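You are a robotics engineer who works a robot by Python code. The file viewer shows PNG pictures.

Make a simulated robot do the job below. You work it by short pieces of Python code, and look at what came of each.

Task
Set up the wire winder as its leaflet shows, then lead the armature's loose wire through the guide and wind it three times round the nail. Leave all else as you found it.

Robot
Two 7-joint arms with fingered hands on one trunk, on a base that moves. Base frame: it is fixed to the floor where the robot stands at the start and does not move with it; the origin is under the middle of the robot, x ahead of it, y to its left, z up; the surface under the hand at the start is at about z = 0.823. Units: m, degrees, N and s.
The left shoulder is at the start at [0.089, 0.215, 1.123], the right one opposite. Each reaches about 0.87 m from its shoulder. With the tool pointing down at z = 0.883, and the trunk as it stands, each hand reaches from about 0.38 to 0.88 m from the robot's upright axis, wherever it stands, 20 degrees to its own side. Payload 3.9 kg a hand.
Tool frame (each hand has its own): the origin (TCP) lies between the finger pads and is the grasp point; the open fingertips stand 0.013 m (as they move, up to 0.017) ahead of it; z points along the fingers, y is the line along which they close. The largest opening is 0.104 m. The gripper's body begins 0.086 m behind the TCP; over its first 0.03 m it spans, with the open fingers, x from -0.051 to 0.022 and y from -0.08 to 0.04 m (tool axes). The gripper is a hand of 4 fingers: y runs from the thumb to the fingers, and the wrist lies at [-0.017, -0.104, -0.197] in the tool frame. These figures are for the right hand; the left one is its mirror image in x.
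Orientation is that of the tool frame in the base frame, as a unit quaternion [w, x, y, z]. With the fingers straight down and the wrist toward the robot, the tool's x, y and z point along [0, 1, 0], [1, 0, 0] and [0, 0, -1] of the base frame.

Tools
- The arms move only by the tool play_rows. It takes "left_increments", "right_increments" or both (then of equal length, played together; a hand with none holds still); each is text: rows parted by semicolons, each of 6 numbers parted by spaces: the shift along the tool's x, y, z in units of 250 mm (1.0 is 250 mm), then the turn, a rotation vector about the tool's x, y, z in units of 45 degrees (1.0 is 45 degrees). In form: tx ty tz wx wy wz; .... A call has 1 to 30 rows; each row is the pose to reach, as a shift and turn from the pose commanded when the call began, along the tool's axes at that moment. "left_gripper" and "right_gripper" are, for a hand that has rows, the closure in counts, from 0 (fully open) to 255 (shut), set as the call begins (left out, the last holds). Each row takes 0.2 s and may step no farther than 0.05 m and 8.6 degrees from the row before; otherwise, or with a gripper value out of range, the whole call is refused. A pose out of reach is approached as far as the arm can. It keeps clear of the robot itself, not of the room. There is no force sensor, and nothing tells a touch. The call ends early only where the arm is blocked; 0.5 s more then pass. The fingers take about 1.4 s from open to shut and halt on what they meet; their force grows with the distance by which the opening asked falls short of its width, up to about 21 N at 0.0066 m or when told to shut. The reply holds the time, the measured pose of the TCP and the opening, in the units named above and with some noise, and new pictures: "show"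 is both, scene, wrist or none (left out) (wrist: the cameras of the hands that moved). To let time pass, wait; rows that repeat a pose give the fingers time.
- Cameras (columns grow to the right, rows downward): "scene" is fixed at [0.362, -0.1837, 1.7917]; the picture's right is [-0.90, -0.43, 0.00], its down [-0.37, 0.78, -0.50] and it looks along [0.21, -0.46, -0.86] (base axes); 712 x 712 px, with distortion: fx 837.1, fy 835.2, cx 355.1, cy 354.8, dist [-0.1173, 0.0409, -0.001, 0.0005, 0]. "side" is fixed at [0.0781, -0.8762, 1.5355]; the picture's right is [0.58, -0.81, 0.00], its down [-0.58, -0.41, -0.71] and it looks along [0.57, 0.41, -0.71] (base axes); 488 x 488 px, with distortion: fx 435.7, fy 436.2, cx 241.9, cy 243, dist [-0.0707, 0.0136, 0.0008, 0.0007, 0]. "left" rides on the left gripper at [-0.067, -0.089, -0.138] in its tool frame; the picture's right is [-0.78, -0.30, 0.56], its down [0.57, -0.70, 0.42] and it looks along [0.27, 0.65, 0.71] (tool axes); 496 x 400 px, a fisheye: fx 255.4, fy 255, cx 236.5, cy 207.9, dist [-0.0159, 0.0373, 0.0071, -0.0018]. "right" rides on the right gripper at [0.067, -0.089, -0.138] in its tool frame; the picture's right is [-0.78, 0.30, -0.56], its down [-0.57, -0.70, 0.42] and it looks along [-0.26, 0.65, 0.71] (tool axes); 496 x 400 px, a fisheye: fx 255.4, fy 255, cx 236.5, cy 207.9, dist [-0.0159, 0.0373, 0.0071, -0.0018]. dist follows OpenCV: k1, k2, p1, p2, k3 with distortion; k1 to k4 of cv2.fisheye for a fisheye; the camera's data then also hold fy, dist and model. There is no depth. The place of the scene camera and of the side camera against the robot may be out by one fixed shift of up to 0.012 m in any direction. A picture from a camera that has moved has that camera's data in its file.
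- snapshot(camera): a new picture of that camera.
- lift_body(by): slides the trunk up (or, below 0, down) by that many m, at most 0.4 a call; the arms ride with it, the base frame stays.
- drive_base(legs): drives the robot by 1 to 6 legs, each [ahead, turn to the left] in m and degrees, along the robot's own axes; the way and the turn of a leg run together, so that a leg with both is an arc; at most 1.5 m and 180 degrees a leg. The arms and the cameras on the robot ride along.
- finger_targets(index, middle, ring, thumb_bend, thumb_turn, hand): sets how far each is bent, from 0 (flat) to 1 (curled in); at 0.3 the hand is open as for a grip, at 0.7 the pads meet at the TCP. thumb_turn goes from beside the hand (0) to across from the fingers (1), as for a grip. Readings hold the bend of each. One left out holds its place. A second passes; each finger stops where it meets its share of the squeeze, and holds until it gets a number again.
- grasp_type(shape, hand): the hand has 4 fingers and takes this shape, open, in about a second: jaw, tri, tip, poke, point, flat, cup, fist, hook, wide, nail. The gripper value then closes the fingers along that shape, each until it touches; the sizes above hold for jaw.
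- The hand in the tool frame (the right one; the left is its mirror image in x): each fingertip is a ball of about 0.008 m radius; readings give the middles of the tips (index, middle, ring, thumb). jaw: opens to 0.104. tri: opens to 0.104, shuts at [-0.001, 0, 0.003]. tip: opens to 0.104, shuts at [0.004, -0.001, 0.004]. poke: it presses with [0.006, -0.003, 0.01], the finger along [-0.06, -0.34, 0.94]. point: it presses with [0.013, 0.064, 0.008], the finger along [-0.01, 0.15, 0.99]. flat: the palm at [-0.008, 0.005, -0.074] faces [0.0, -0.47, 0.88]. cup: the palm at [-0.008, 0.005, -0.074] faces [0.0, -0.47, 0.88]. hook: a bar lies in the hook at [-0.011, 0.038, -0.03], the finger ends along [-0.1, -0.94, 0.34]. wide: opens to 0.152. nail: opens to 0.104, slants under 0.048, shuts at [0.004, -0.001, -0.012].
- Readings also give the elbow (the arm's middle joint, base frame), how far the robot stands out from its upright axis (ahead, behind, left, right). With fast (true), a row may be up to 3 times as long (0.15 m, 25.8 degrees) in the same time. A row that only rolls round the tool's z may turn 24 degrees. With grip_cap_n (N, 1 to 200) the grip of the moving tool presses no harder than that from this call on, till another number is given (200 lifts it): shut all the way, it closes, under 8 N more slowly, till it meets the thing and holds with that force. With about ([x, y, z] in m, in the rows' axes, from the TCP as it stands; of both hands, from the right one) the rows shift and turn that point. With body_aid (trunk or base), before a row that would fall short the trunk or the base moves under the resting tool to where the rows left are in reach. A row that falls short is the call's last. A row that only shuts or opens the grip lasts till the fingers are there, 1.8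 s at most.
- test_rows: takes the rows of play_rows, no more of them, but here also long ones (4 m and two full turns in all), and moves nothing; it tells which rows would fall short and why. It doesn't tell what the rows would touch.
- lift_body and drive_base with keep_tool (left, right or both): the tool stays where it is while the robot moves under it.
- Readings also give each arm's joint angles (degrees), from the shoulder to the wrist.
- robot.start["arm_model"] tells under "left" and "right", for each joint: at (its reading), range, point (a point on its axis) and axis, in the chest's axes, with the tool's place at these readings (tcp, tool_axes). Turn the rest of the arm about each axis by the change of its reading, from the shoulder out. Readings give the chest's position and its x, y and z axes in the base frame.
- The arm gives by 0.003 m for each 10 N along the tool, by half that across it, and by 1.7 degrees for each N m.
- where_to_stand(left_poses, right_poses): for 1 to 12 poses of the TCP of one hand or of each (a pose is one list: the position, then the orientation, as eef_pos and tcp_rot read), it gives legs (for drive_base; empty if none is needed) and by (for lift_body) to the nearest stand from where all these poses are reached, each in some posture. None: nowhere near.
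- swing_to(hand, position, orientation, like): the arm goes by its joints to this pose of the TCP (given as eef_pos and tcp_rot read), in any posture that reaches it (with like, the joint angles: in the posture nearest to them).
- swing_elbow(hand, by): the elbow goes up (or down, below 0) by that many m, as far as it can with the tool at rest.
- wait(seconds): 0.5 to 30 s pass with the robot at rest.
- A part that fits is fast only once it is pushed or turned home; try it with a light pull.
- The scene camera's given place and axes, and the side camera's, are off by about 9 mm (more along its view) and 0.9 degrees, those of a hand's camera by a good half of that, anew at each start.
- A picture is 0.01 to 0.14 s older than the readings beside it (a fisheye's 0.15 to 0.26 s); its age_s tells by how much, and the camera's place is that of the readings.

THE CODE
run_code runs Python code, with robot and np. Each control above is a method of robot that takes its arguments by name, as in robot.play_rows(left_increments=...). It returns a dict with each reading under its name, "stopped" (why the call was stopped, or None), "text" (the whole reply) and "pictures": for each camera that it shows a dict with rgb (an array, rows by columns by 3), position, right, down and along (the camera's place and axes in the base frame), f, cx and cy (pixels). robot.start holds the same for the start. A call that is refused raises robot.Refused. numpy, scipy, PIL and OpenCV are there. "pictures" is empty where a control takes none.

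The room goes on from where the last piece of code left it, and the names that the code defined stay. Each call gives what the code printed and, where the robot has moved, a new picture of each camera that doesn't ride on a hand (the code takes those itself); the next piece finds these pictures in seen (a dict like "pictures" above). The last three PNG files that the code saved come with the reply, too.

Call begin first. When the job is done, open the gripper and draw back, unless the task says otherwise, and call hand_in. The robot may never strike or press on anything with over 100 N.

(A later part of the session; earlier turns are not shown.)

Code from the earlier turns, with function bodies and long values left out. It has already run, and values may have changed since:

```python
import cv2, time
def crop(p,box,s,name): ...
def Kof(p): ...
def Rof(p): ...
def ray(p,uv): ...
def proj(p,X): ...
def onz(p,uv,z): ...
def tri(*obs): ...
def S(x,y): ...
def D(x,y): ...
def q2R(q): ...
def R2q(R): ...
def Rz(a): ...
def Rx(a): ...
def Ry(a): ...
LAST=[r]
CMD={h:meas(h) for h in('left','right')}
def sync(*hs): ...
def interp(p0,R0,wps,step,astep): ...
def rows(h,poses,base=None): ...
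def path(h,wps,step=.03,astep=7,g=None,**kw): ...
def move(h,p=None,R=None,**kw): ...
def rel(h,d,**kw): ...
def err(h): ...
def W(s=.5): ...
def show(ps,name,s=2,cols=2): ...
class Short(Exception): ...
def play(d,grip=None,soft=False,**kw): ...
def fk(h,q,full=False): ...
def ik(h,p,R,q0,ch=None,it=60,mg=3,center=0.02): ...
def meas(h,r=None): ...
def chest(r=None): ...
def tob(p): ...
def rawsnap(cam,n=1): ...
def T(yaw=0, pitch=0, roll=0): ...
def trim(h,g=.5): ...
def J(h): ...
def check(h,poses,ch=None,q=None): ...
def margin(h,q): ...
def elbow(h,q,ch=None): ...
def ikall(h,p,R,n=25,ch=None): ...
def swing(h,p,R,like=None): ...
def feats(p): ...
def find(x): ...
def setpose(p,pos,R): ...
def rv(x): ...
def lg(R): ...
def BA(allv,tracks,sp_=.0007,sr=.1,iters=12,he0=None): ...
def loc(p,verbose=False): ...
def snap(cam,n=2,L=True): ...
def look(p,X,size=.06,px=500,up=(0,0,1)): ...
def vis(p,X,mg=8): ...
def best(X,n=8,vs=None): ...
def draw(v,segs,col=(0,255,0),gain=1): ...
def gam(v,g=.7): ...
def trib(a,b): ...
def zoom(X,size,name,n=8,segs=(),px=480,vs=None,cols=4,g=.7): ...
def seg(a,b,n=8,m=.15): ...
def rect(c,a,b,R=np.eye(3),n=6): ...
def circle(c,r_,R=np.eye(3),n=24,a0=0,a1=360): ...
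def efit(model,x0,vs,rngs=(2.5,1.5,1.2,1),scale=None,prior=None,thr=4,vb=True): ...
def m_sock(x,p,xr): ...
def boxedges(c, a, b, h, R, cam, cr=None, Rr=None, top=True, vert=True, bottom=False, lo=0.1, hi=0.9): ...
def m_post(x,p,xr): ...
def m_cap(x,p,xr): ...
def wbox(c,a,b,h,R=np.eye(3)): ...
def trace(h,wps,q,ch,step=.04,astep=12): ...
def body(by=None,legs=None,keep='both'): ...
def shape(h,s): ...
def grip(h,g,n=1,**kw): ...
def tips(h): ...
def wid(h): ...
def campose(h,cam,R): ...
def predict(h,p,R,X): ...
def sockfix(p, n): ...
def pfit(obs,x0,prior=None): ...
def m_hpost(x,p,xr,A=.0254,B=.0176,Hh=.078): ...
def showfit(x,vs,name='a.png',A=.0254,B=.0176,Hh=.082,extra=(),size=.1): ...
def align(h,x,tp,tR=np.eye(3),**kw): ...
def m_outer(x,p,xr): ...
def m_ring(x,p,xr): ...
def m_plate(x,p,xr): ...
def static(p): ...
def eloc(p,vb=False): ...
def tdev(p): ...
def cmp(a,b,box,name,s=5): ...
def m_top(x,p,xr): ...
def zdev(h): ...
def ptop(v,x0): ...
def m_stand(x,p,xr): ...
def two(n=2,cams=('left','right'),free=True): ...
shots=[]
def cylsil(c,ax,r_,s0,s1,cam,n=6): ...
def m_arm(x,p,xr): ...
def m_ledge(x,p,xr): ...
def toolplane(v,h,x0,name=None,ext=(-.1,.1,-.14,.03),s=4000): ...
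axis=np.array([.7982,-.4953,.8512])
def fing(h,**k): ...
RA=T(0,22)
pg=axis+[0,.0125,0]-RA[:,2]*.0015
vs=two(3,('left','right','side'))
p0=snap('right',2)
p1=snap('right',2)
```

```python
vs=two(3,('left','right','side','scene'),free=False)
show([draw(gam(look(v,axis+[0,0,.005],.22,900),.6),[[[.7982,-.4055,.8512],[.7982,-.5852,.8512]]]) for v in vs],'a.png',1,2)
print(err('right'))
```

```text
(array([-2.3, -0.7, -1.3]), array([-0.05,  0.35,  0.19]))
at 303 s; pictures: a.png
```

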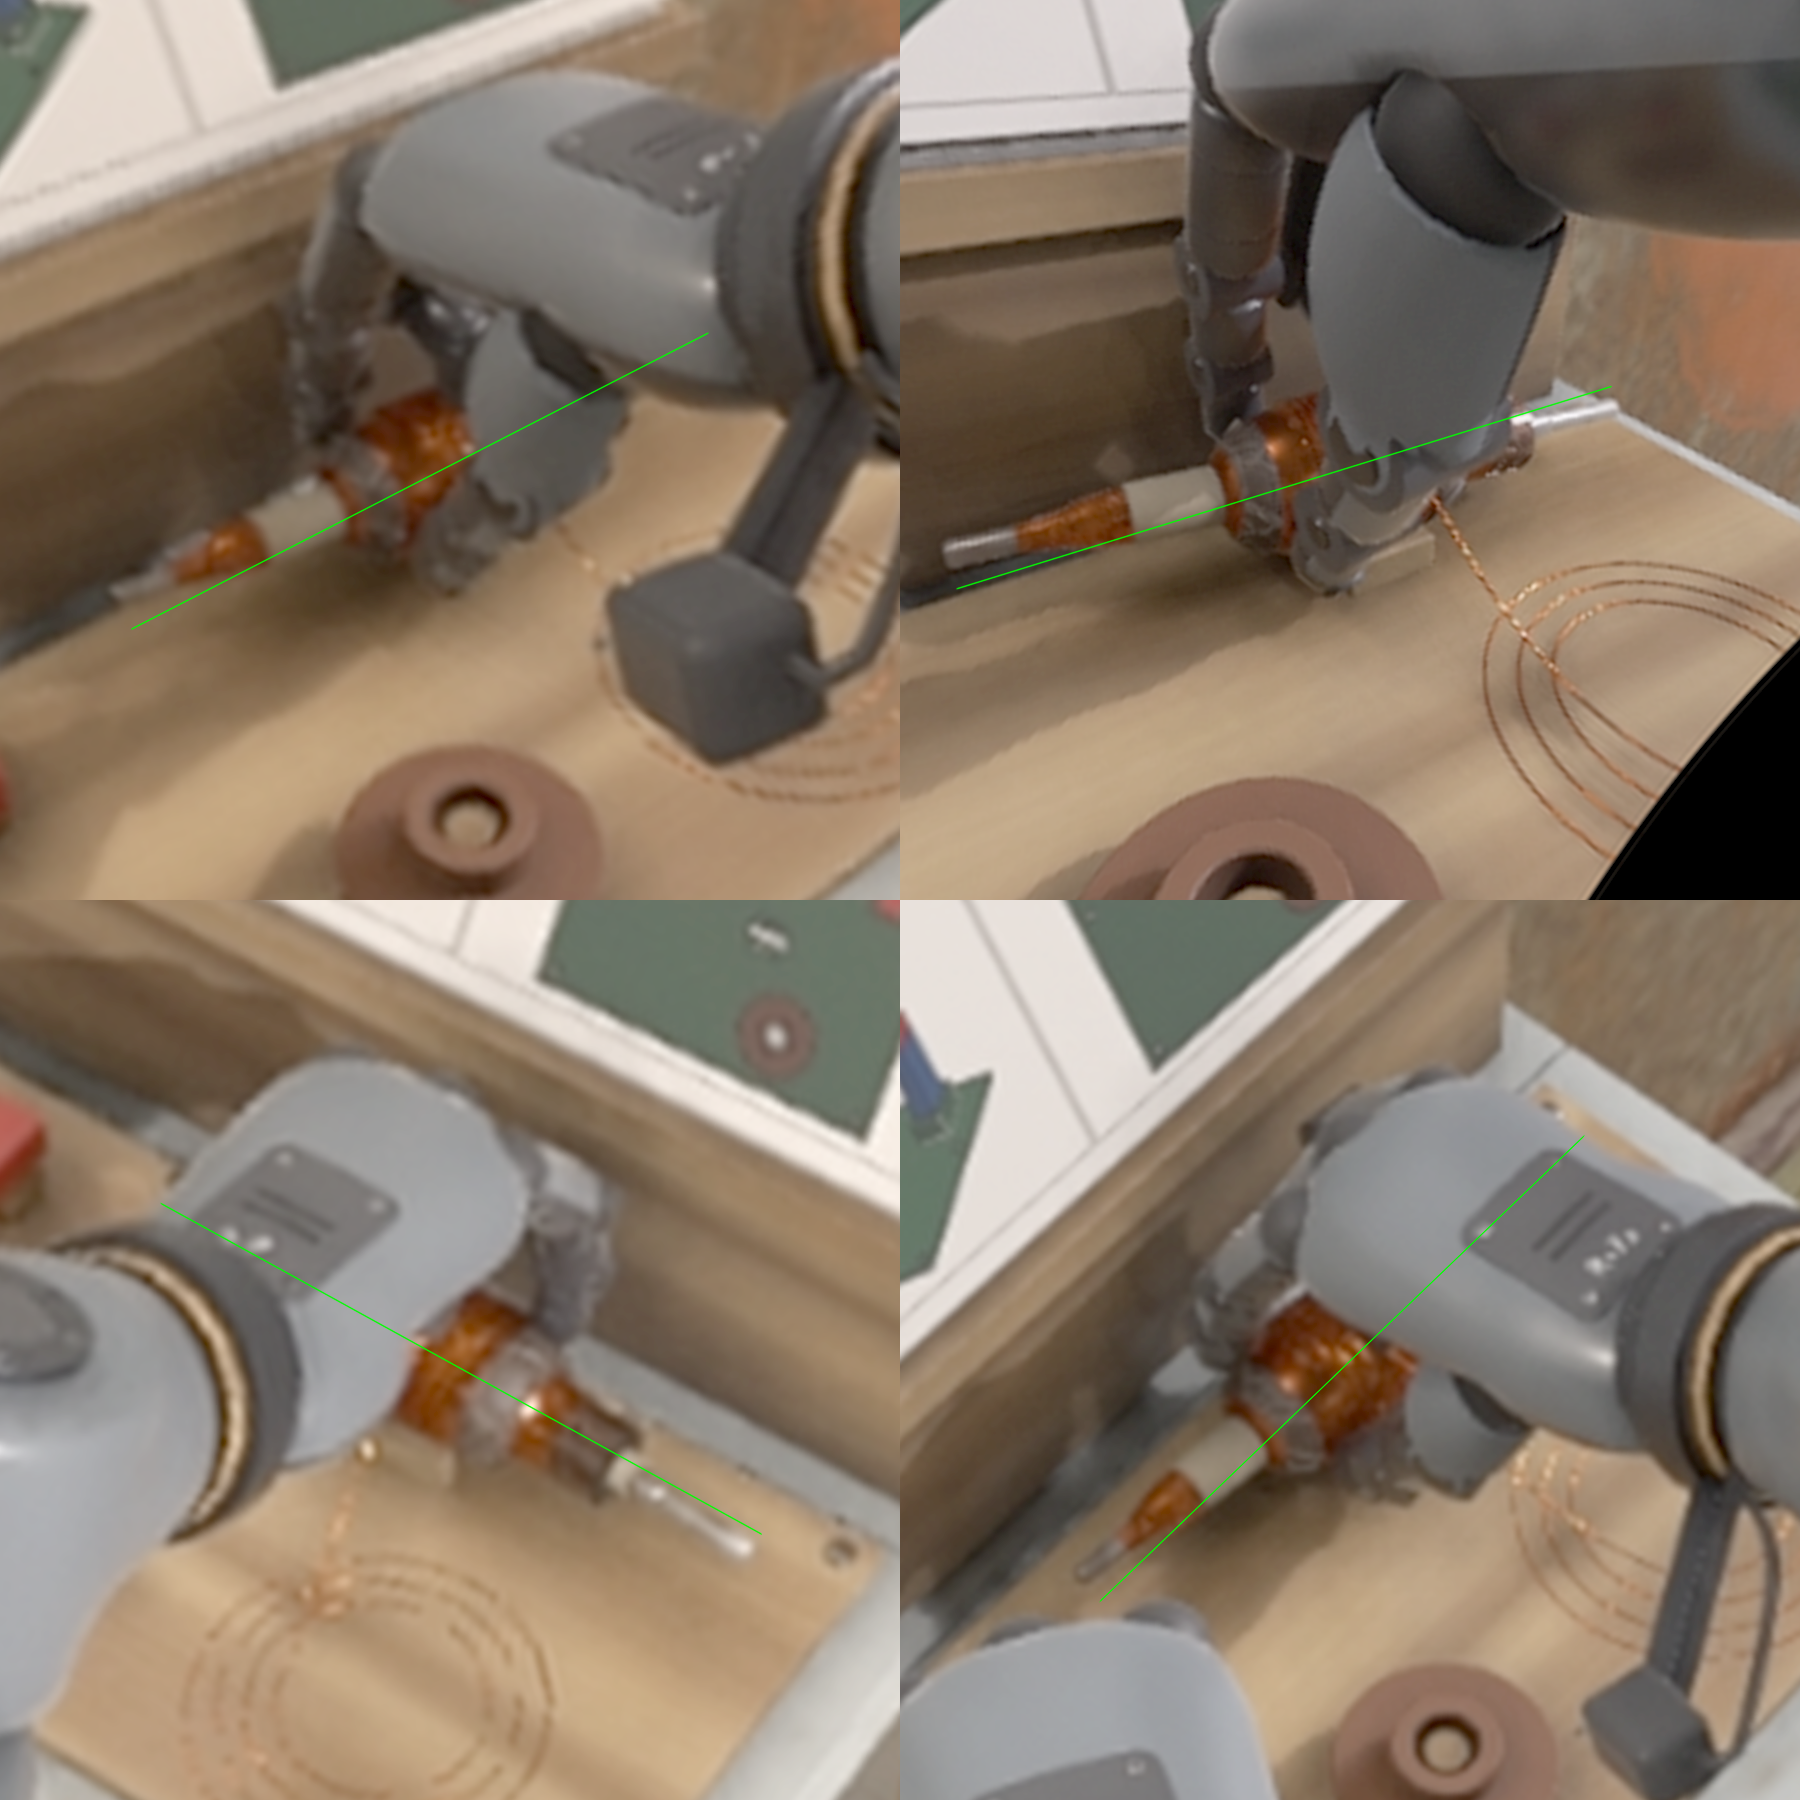

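```python
V=[look(v,axis+[0,0,.005],.22,900) for v in vs]
eL=tri((V[0],(113,597)),(V[1],(45,552)),(V[3],(178,680)));eR=tri((V[1],(717,405)),(V[2],(750,650)));print(eL,eR)
p0=snap('right',2)
rel('right',[-.002,0,.008],step=.002);W(1);print(LAST[0]['right_bend'],tips('right').ravel()*1e3)
p1=snap('right',2);print(tdev(p1))
cmp(p0,p1,(130,190,330,350),'a.png',3)
vs=two(3,('left','right','side','scene'),free=False)
show([draw(gam(look(v,axis+[0,0,.005],.22,900),.6),[[eL[0]+[-.002,0,.008],eR[0]+[-.002,0,.008]]]) for v in vs],'b.png',1,2)
```

```text
(array([ 0.8041, -0.405 ,  0.8562]), array([0.0004, 0.0003, 0.0007])) (array([ 0.7947, -0.5845,  0.8471]), array([0.0006, 0.0006]))
[0.65, 0.93, 0.61, 0.7, 0.99] [  7.8  11.8   5.7 -10.9  -4.1 -46.2 -30.5  16.1   4.6   5.9  -7.    3.9]
(array([-1.9,  0.5,  1.9]), array([-0.3 , -0.06,  0.26]))
at 307 s; pictures: scene, side, a.png, b.png
```

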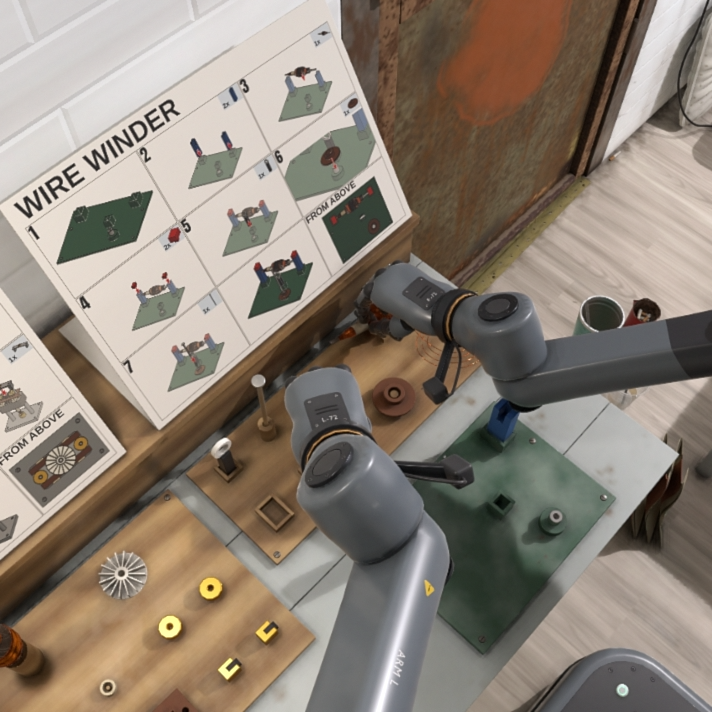

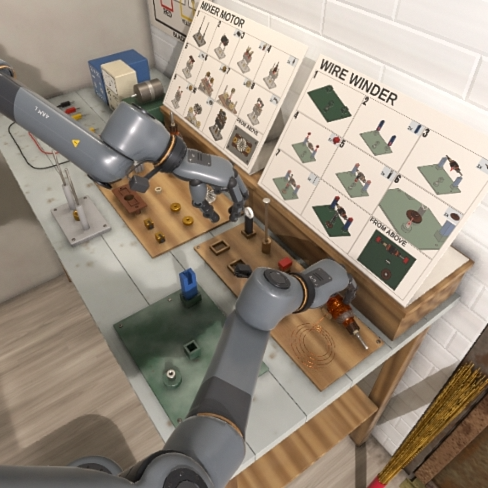

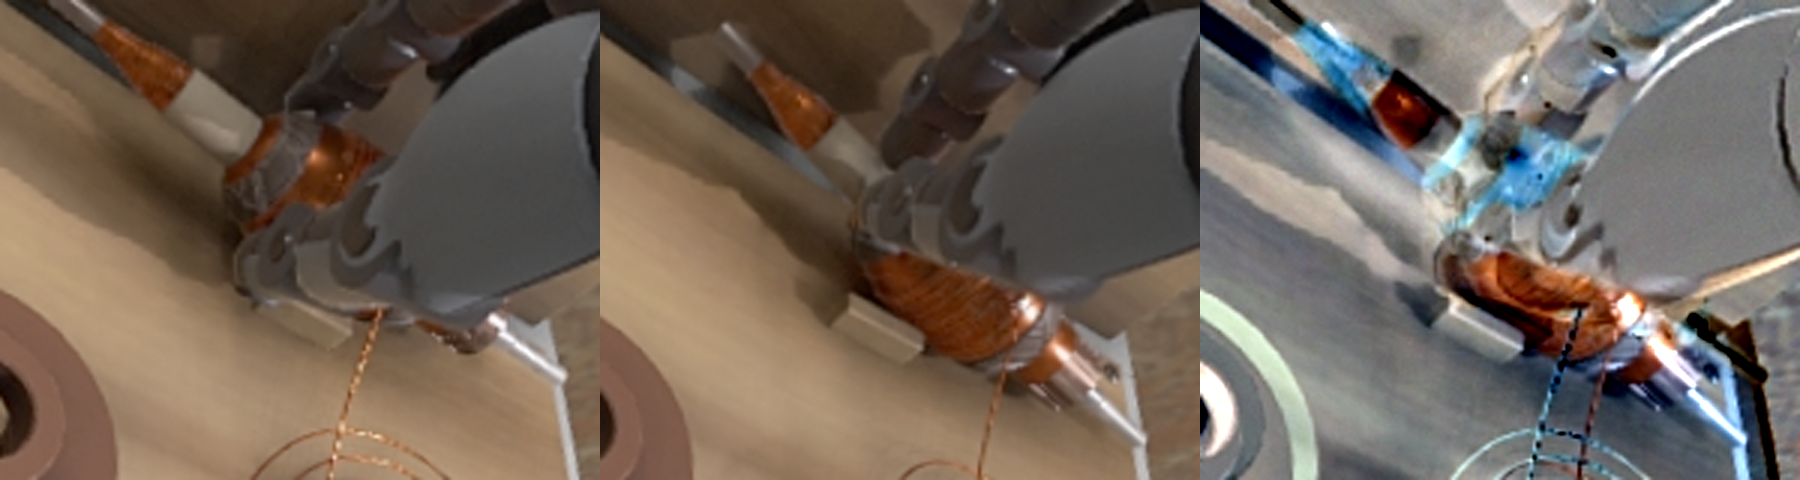

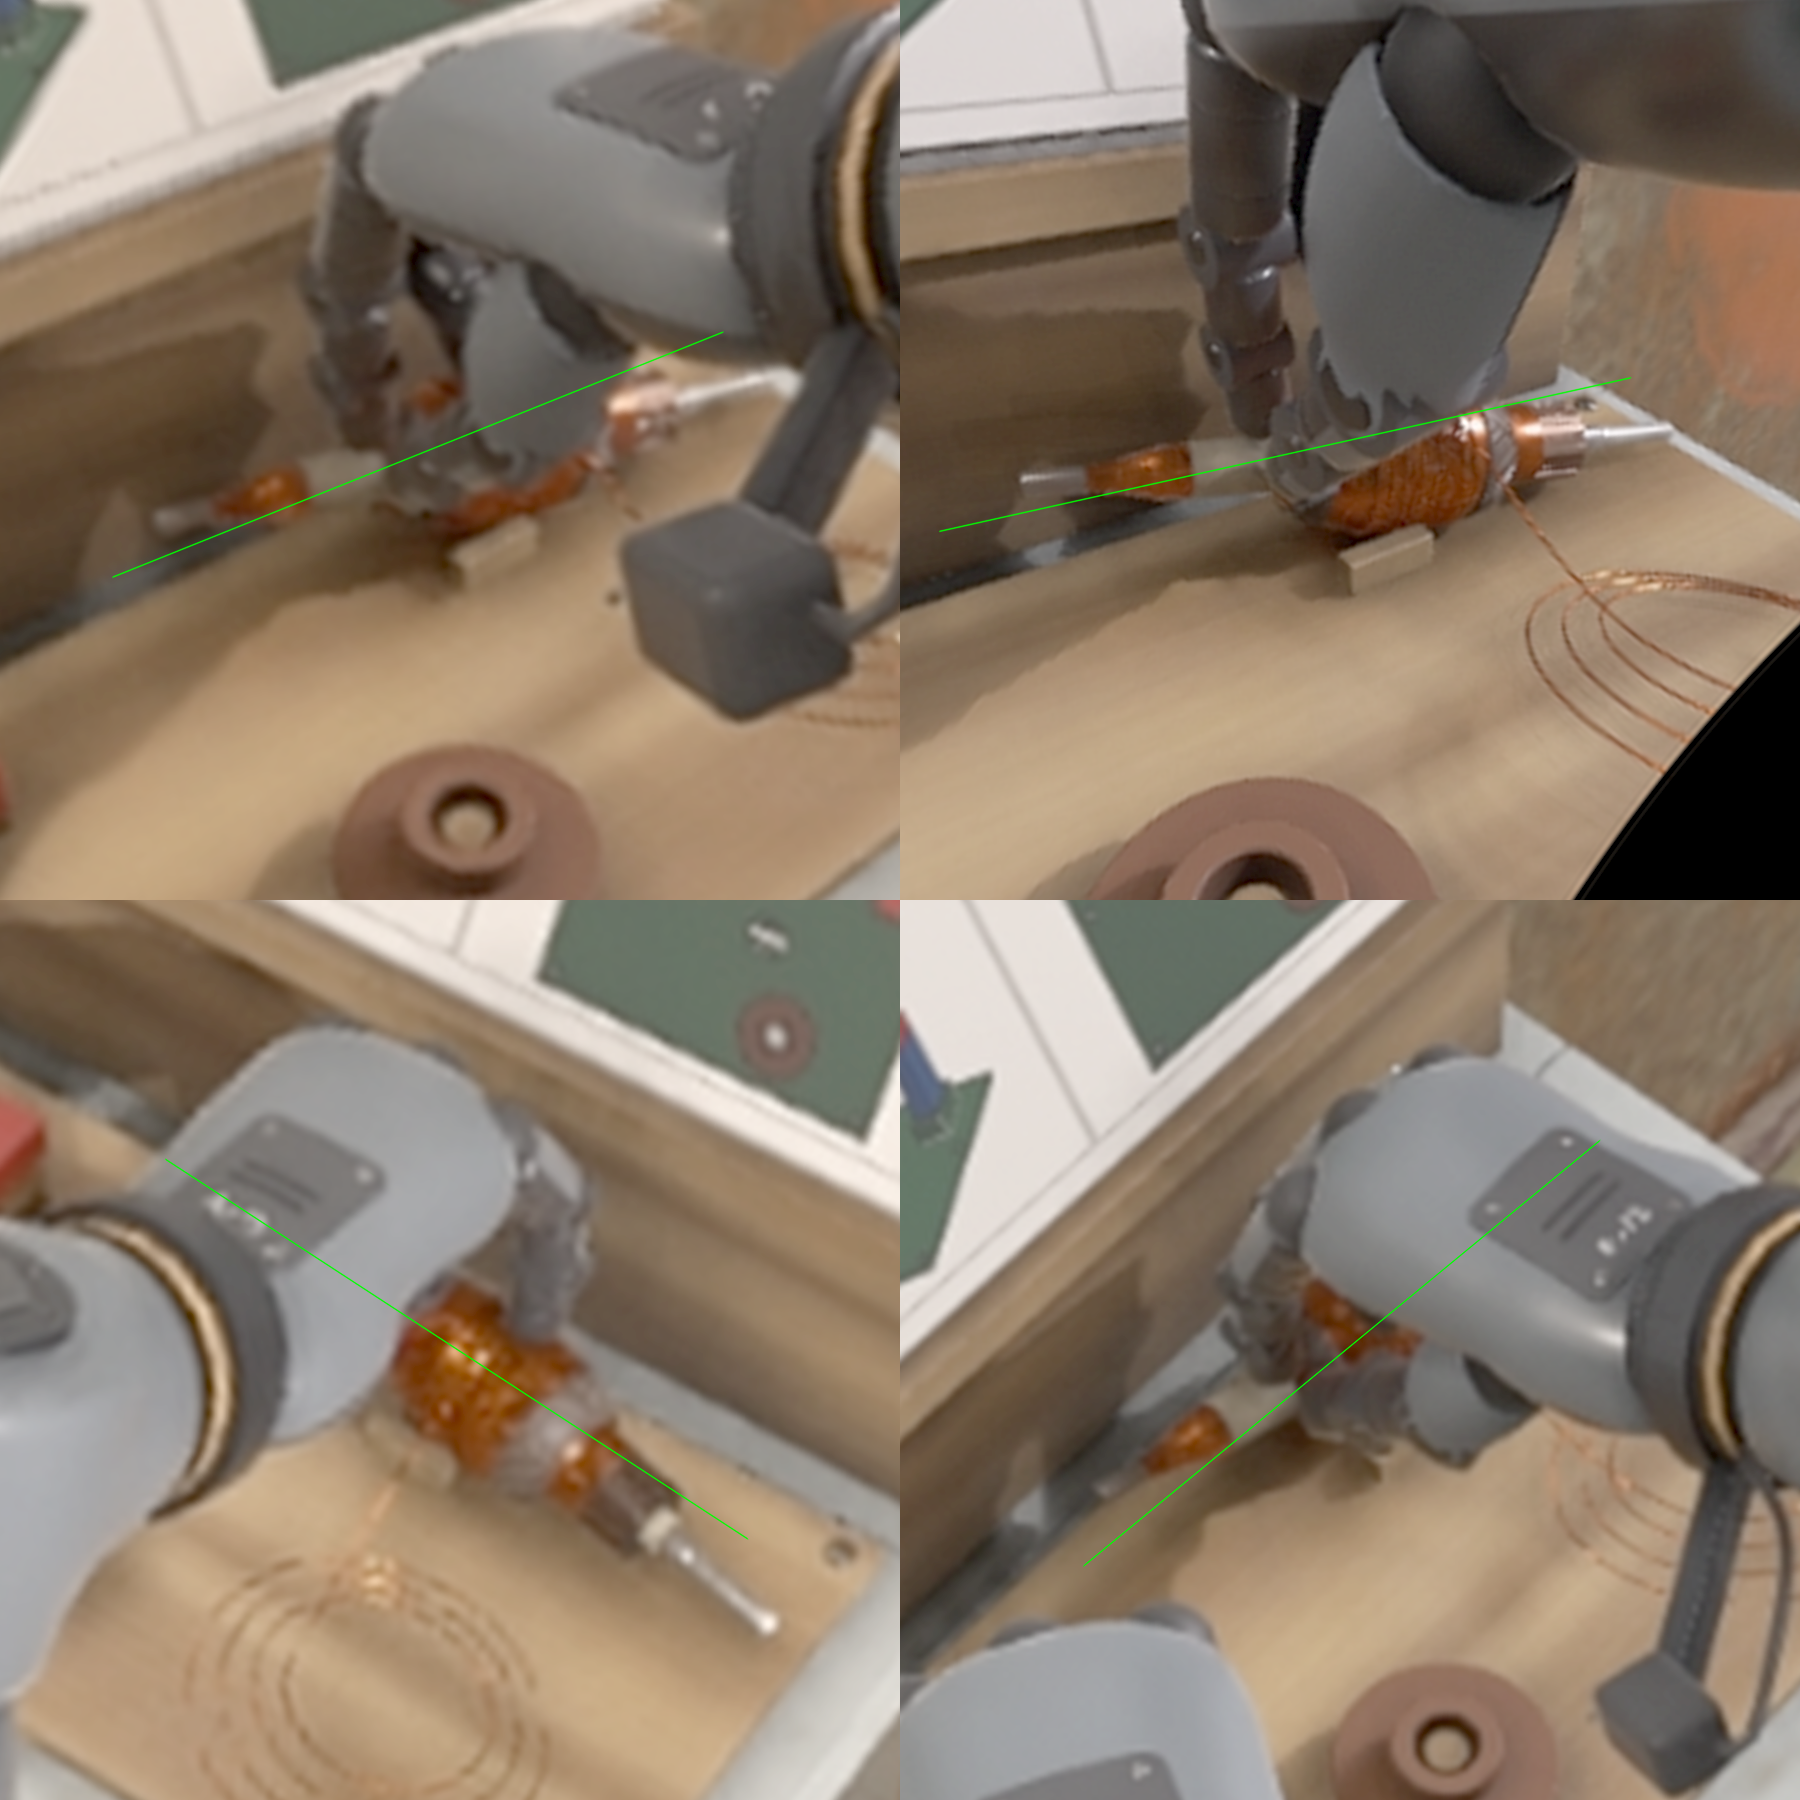

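```python
V=[look(v,axis+[0,0,.005],.22,900) for v in vs]
eL=tri((V[0],(153,521)),(V[1],(122,485)),(V[3],(200,590)));eR=tri((V[1],(770,431)),(V[2],(770,722)),(V[0],(772,376)));print(eL,eR,np.linalg.norm(eL[0]-eR[0]))
print((eL[0]+eR[0])/2,CMD['right'][0])
show([gam(look(v,[.74,-.54,.84],.2,900),.7) for v in (vs[2],vs[3])],'a.png',1,2)
```

```text
(array([ 0.8142, -0.4227,  0.862 ]), array([0.0005, 0.0005, 0.0008])) (array([ 0.7846, -0.5969,  0.8388]), array([0.001 , 0.001 , 0.0008])) 0.17827919140031243
[ 0.7994 -0.5098  0.8504] [ 0.7951 -0.4828  0.8678]
at 307 s; pictures: a.png
```

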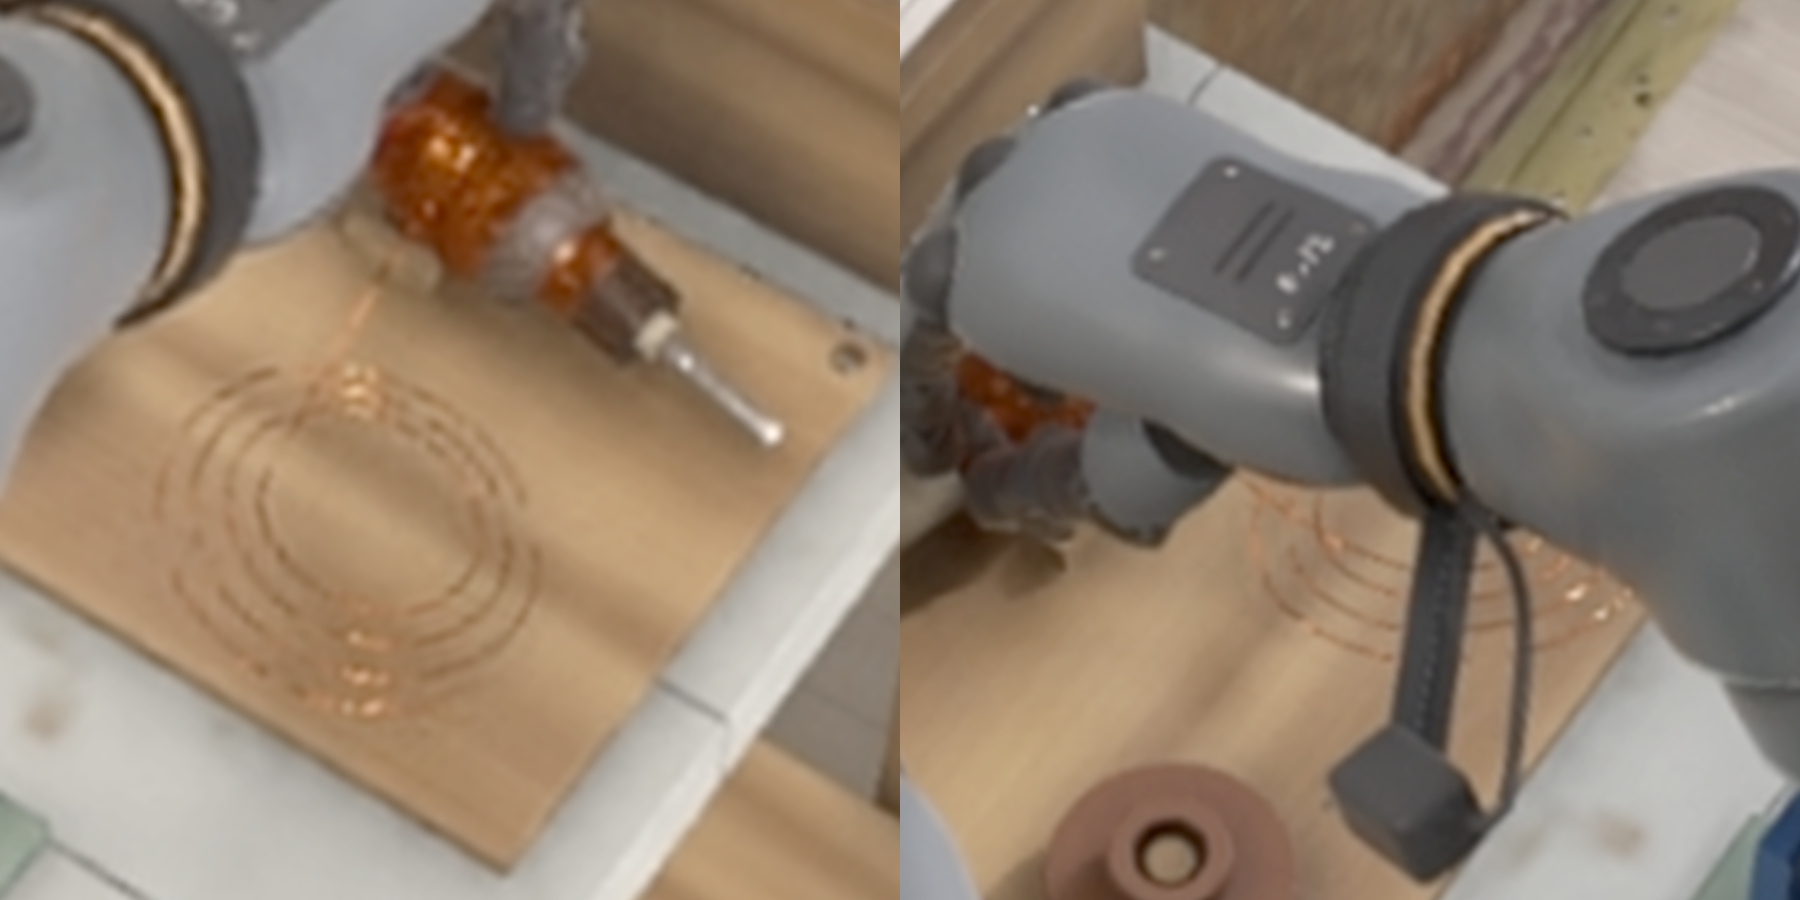

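```python
fing('right',index=.56,ring=.55,thumb_bend=.58);W(1);print(tips('right').ravel()*1e3)
fing('right',index=.52,ring=.52,thumb_bend=.53);W(1)
move('right',CMD['right'][0]-RA[:,2]*.06,step=.008);W(1)
move('right',[.70,-.60,.96],T(0,15));W(.5)
vs=two(3,('left','right','side','scene'))
V=[look(v,[.77,-.52,.845],.24,900) for v in vs]
show([gam(v,.7) for v in V],'a.png',1,2)
```

```text
[  8.9  25.9   4.2 -10.9  -4.1 -46.2 -31.9  28.1  -0.1   0.1 -25.6   2.5]
at 316 s; pictures: scene, side, a.png
```

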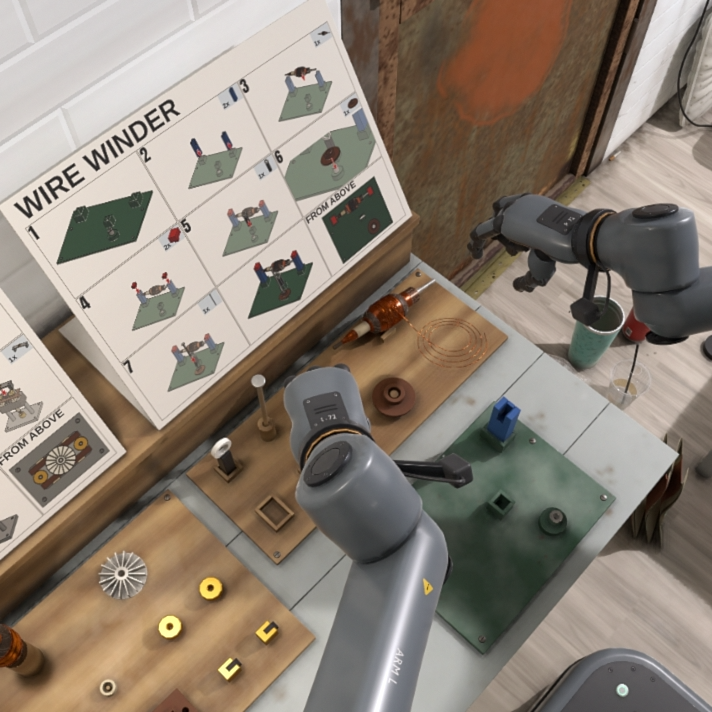

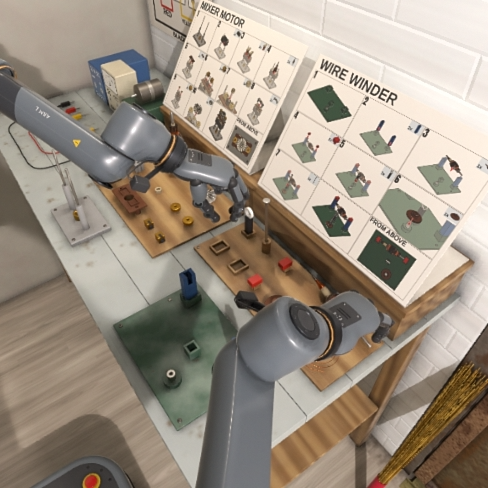

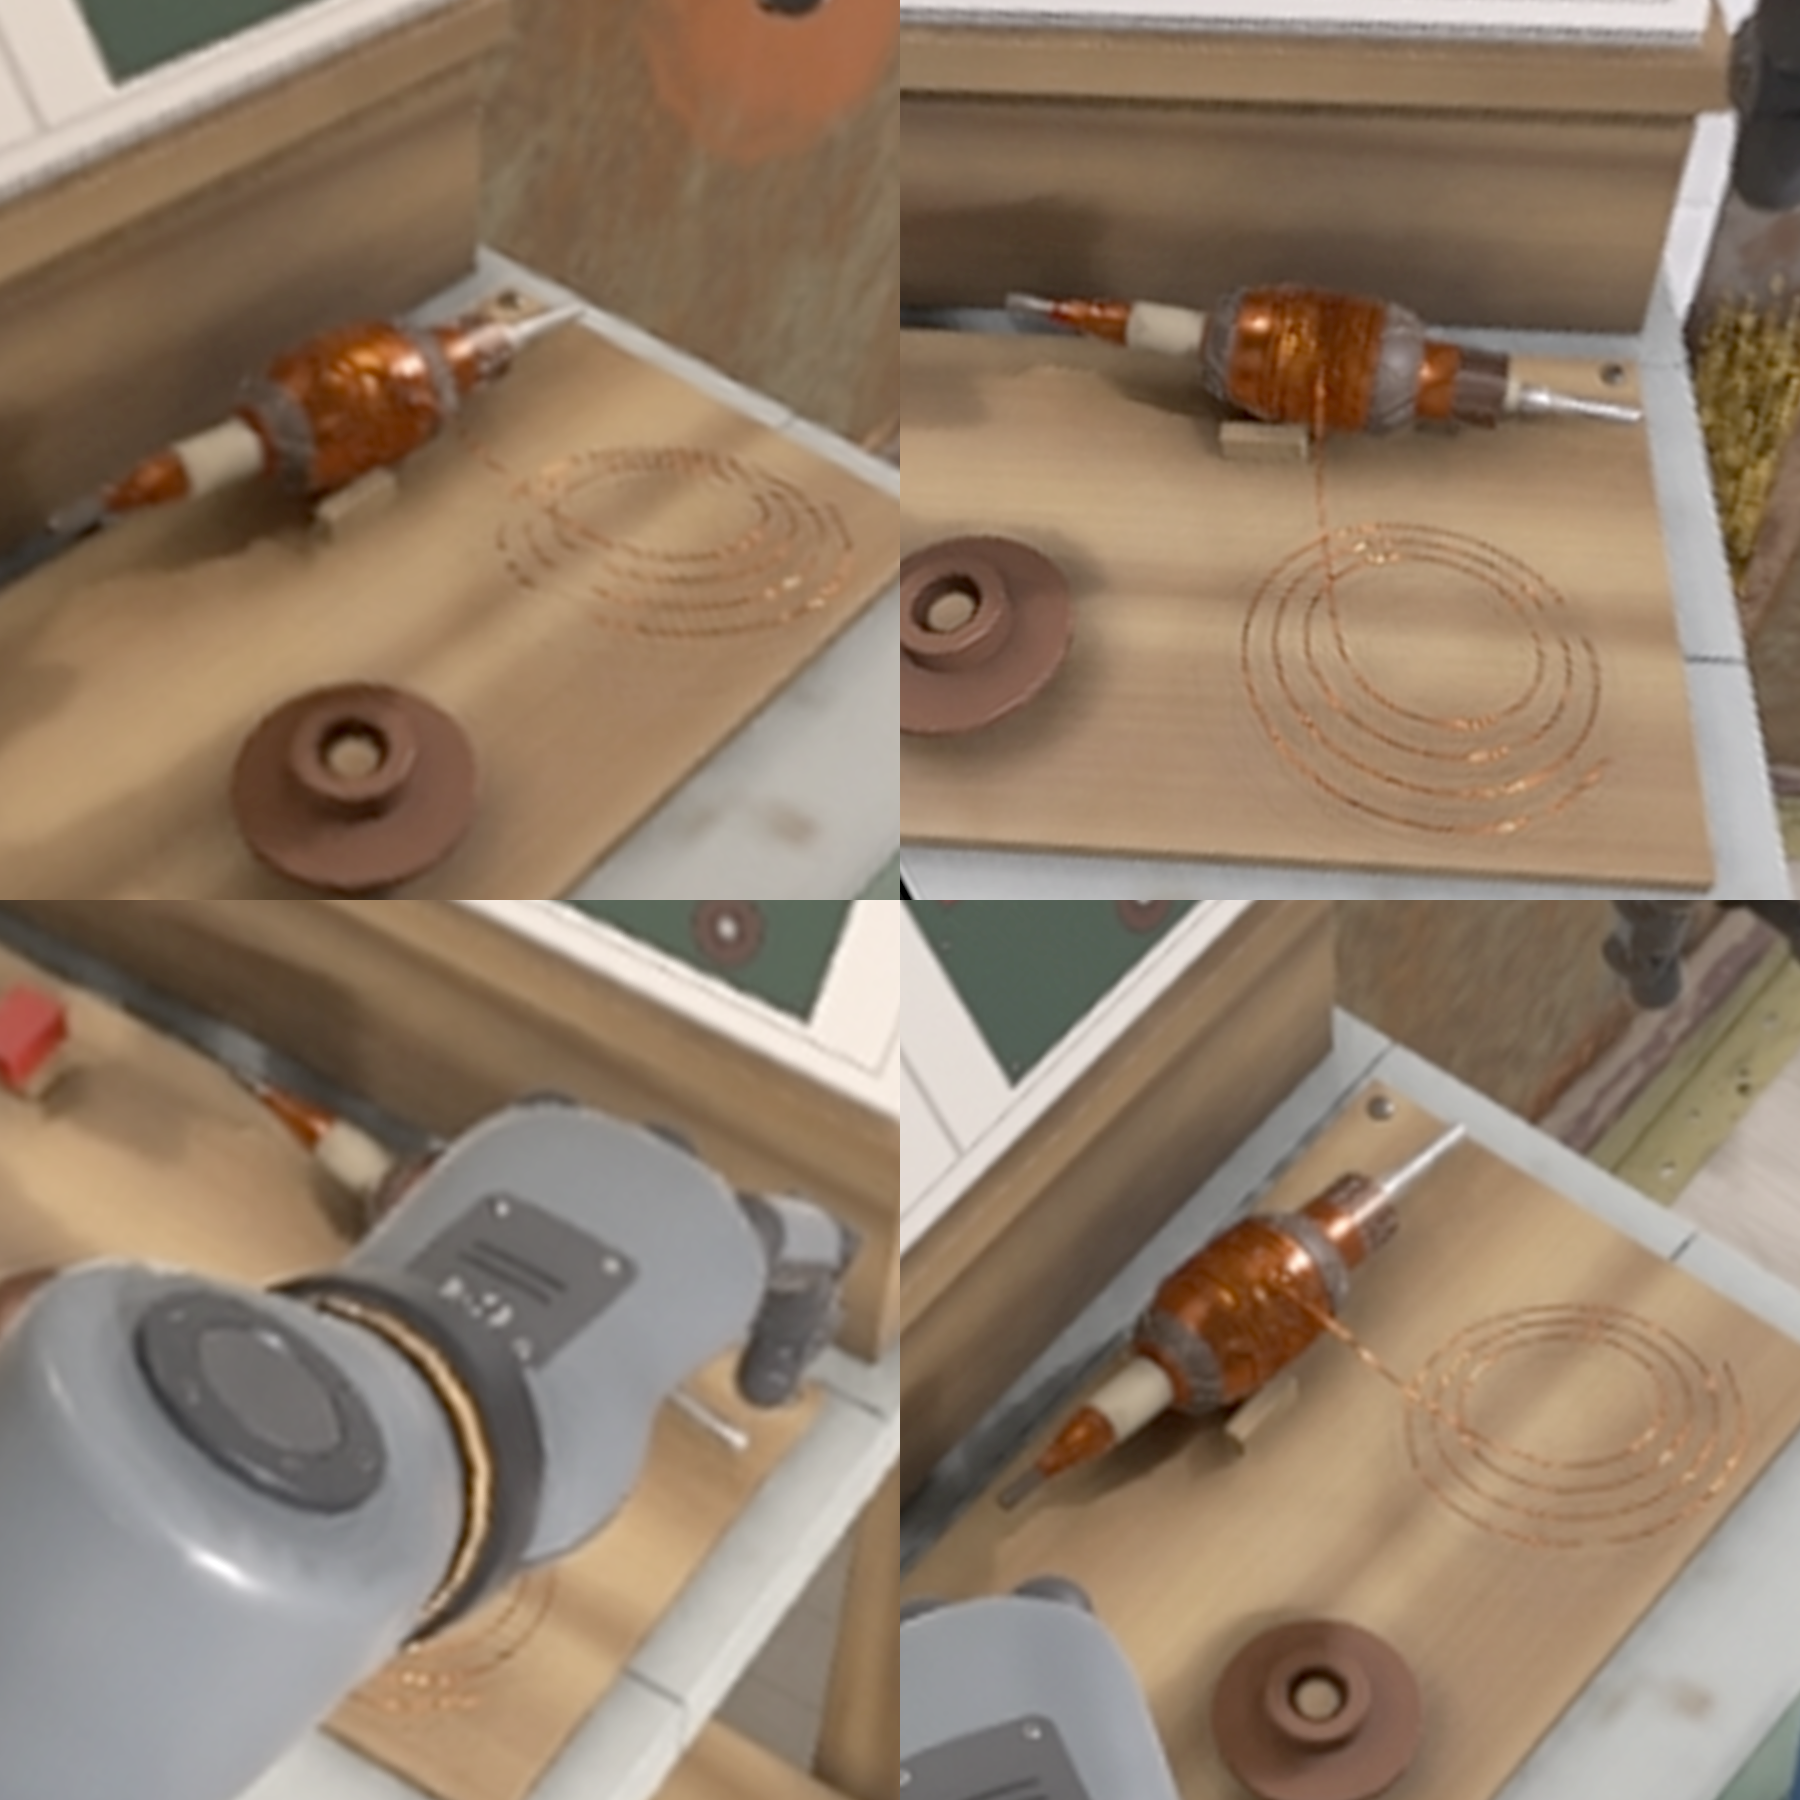

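```python
eL=tri((V[0],(50,524)),(V[1],(107,300)),(V[3],(102,602)));eR=tri((V[1],(741,415)),(V[0],(580,308)),(V[2],(745,543)),(V[3],(563,227)));print(eL,eR,np.linalg.norm(eL[0]-eR[0]))
print('root',tri((V[1],(420,388)),(V[3],(383,393))))
ac=(eL[0]+eR[0])/2;ad=(eL[0]-eR[0]);ad/=np.linalg.norm(ad);print(ac,ad)
# flat view along the axis for the profile
def axview(v,c,d,s=8000,L=.1,Hh=.03):
    e=v['position']-c;e-=d*(e@d);e/=np.linalg.norm(e);n=np.cross(d,e)
    A,B=np.meshgrid(np.arange(-L,L,1/s),np.arange(-Hh,Hh,1/s));X=c-A[...,None]*d+B[...,None]*n
    m=proj(v,X.reshape(-1,3)).reshape(*A.shape,2).astype(np.float32);im=cv2.remap(gam(v,.7)['rgb'],m[...,0],m[...,1],cv2.INTER_CUBIC)
    for k in range(0,im.shape[1],s//100):im[::4,k]=(0,255,0) if k!=int(L*s) else (255,255,255)
    for k in range(0,im.shape[0],s//100):im[k,::4]=(0,255,0)
    return dict(rgb=im)
show([axview(vs[1],ac,ad),axview(shots[2],axis,np.array([0,1.,0])),axview(vs[3],ac,ad)],'a.png',1,1)
```

```text
(array([ 0.8064, -0.4214,  0.8606]), array([0.0002, 0.0001, 0.0001])) (array([ 0.7919, -0.5996,  0.8398]), array([0.0008, 0.0007, 0.0005, 0.0003])) 0.18005259296806259
root (array([ 0.7867, -0.5138,  0.8562]), array([0.0046, 0.0046]))
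[ 0.7991 -0.5105  0.8502] [0.0809 0.99   0.1153]
at 316 s; pictures: a.png
```

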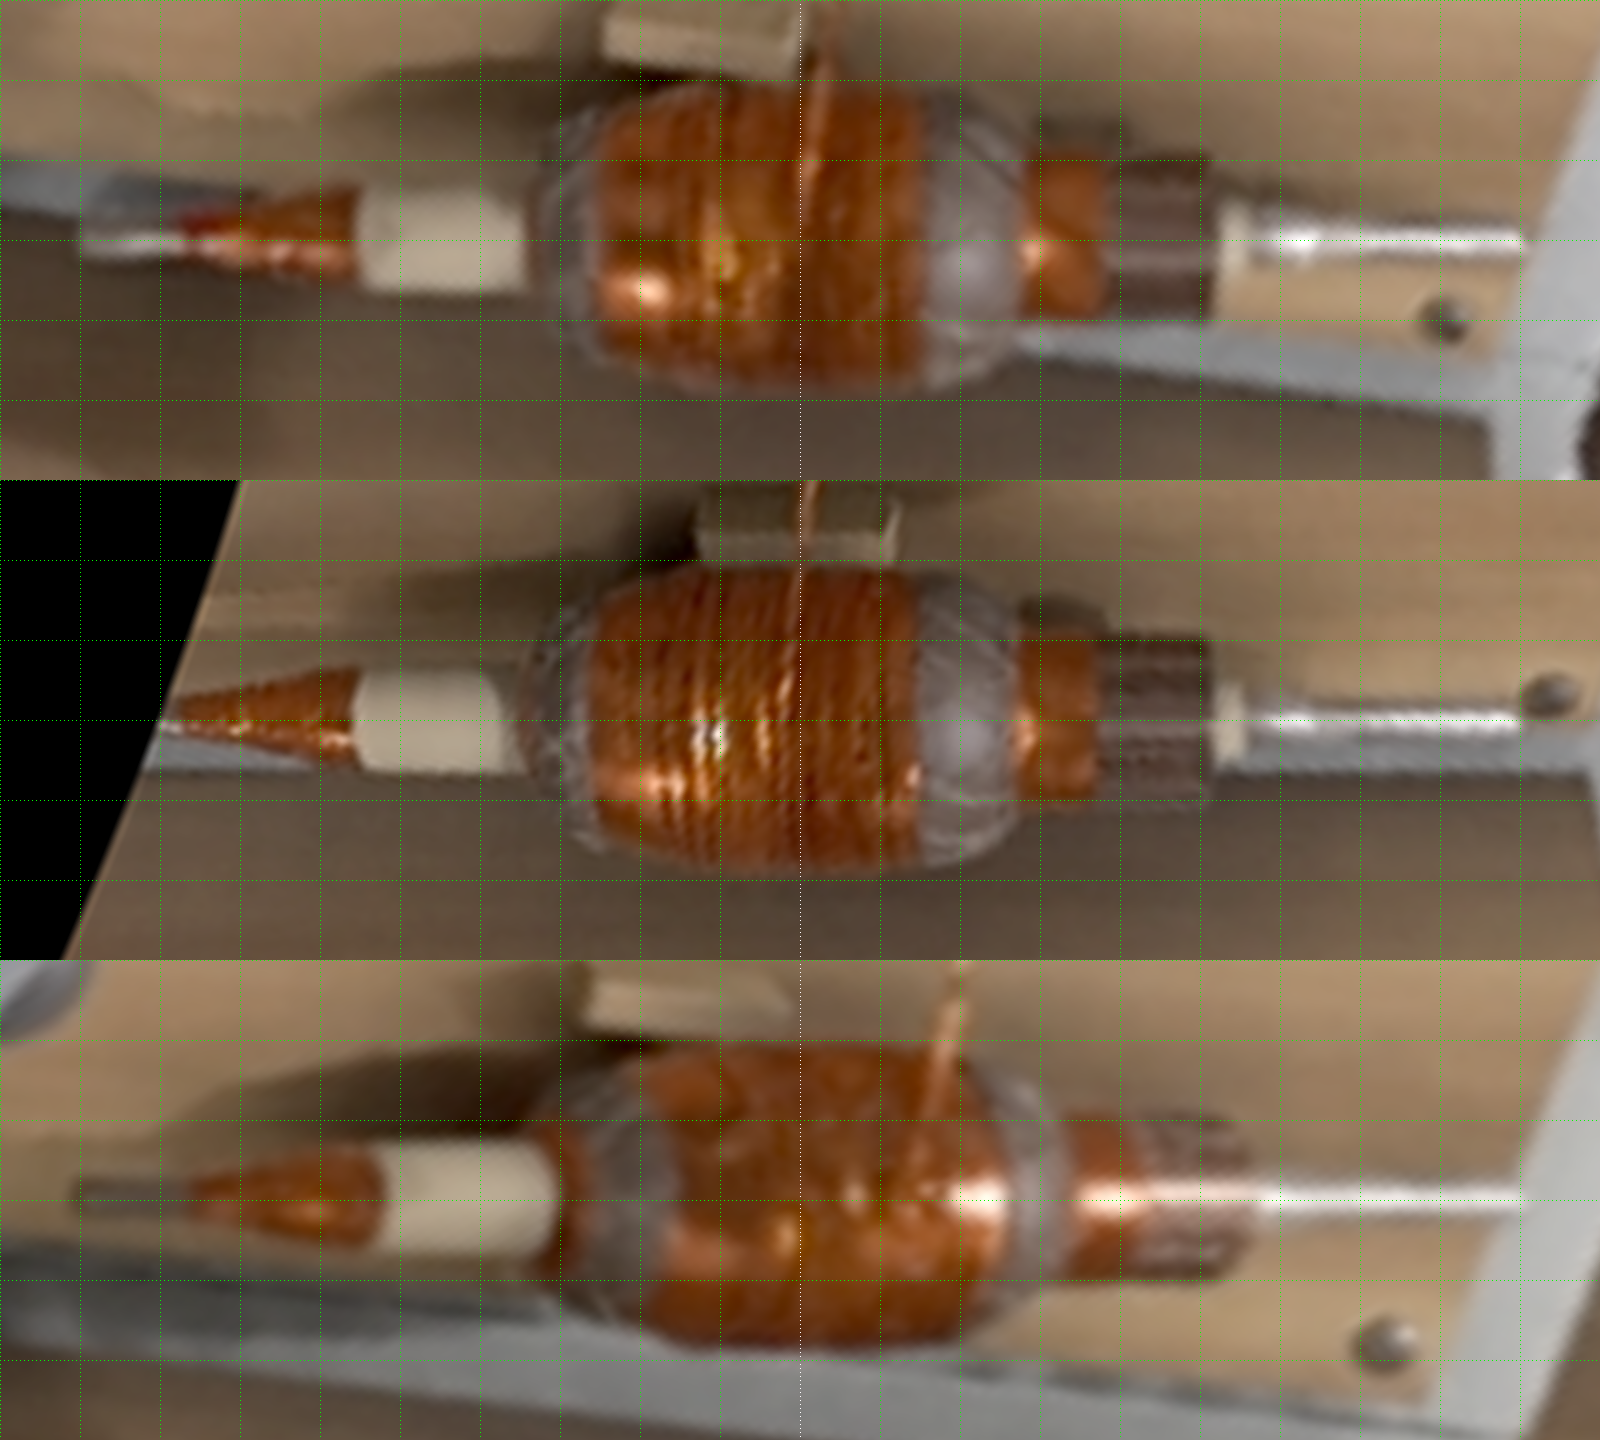

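```python
Vc=[look(v,[.78,-.497,.835],.06,600) for v in (vs[0],vs[1],vs[3],shots[1])]
def m_ch(x,p,xr): return boxedges(x[:3],x[3],x[4],x[2]-.829,np.eye(3),p['position'],xr[:3],np.eye(3),bottom=True,lo=.2,hi=.8)
print(onz(V[1],[(323,456),(405,460)],.829))
show([draw(gam(v,.7),wbox([.7795,-.4955,.837],.005,.024,.008)) for v in Vc],'a.png',1,2)
```

```text
[[ 0.7793 -0.4834  0.829 ]
 [ 0.7792 -0.5068  0.829 ]]
at 316 s; pictures: a.png
```

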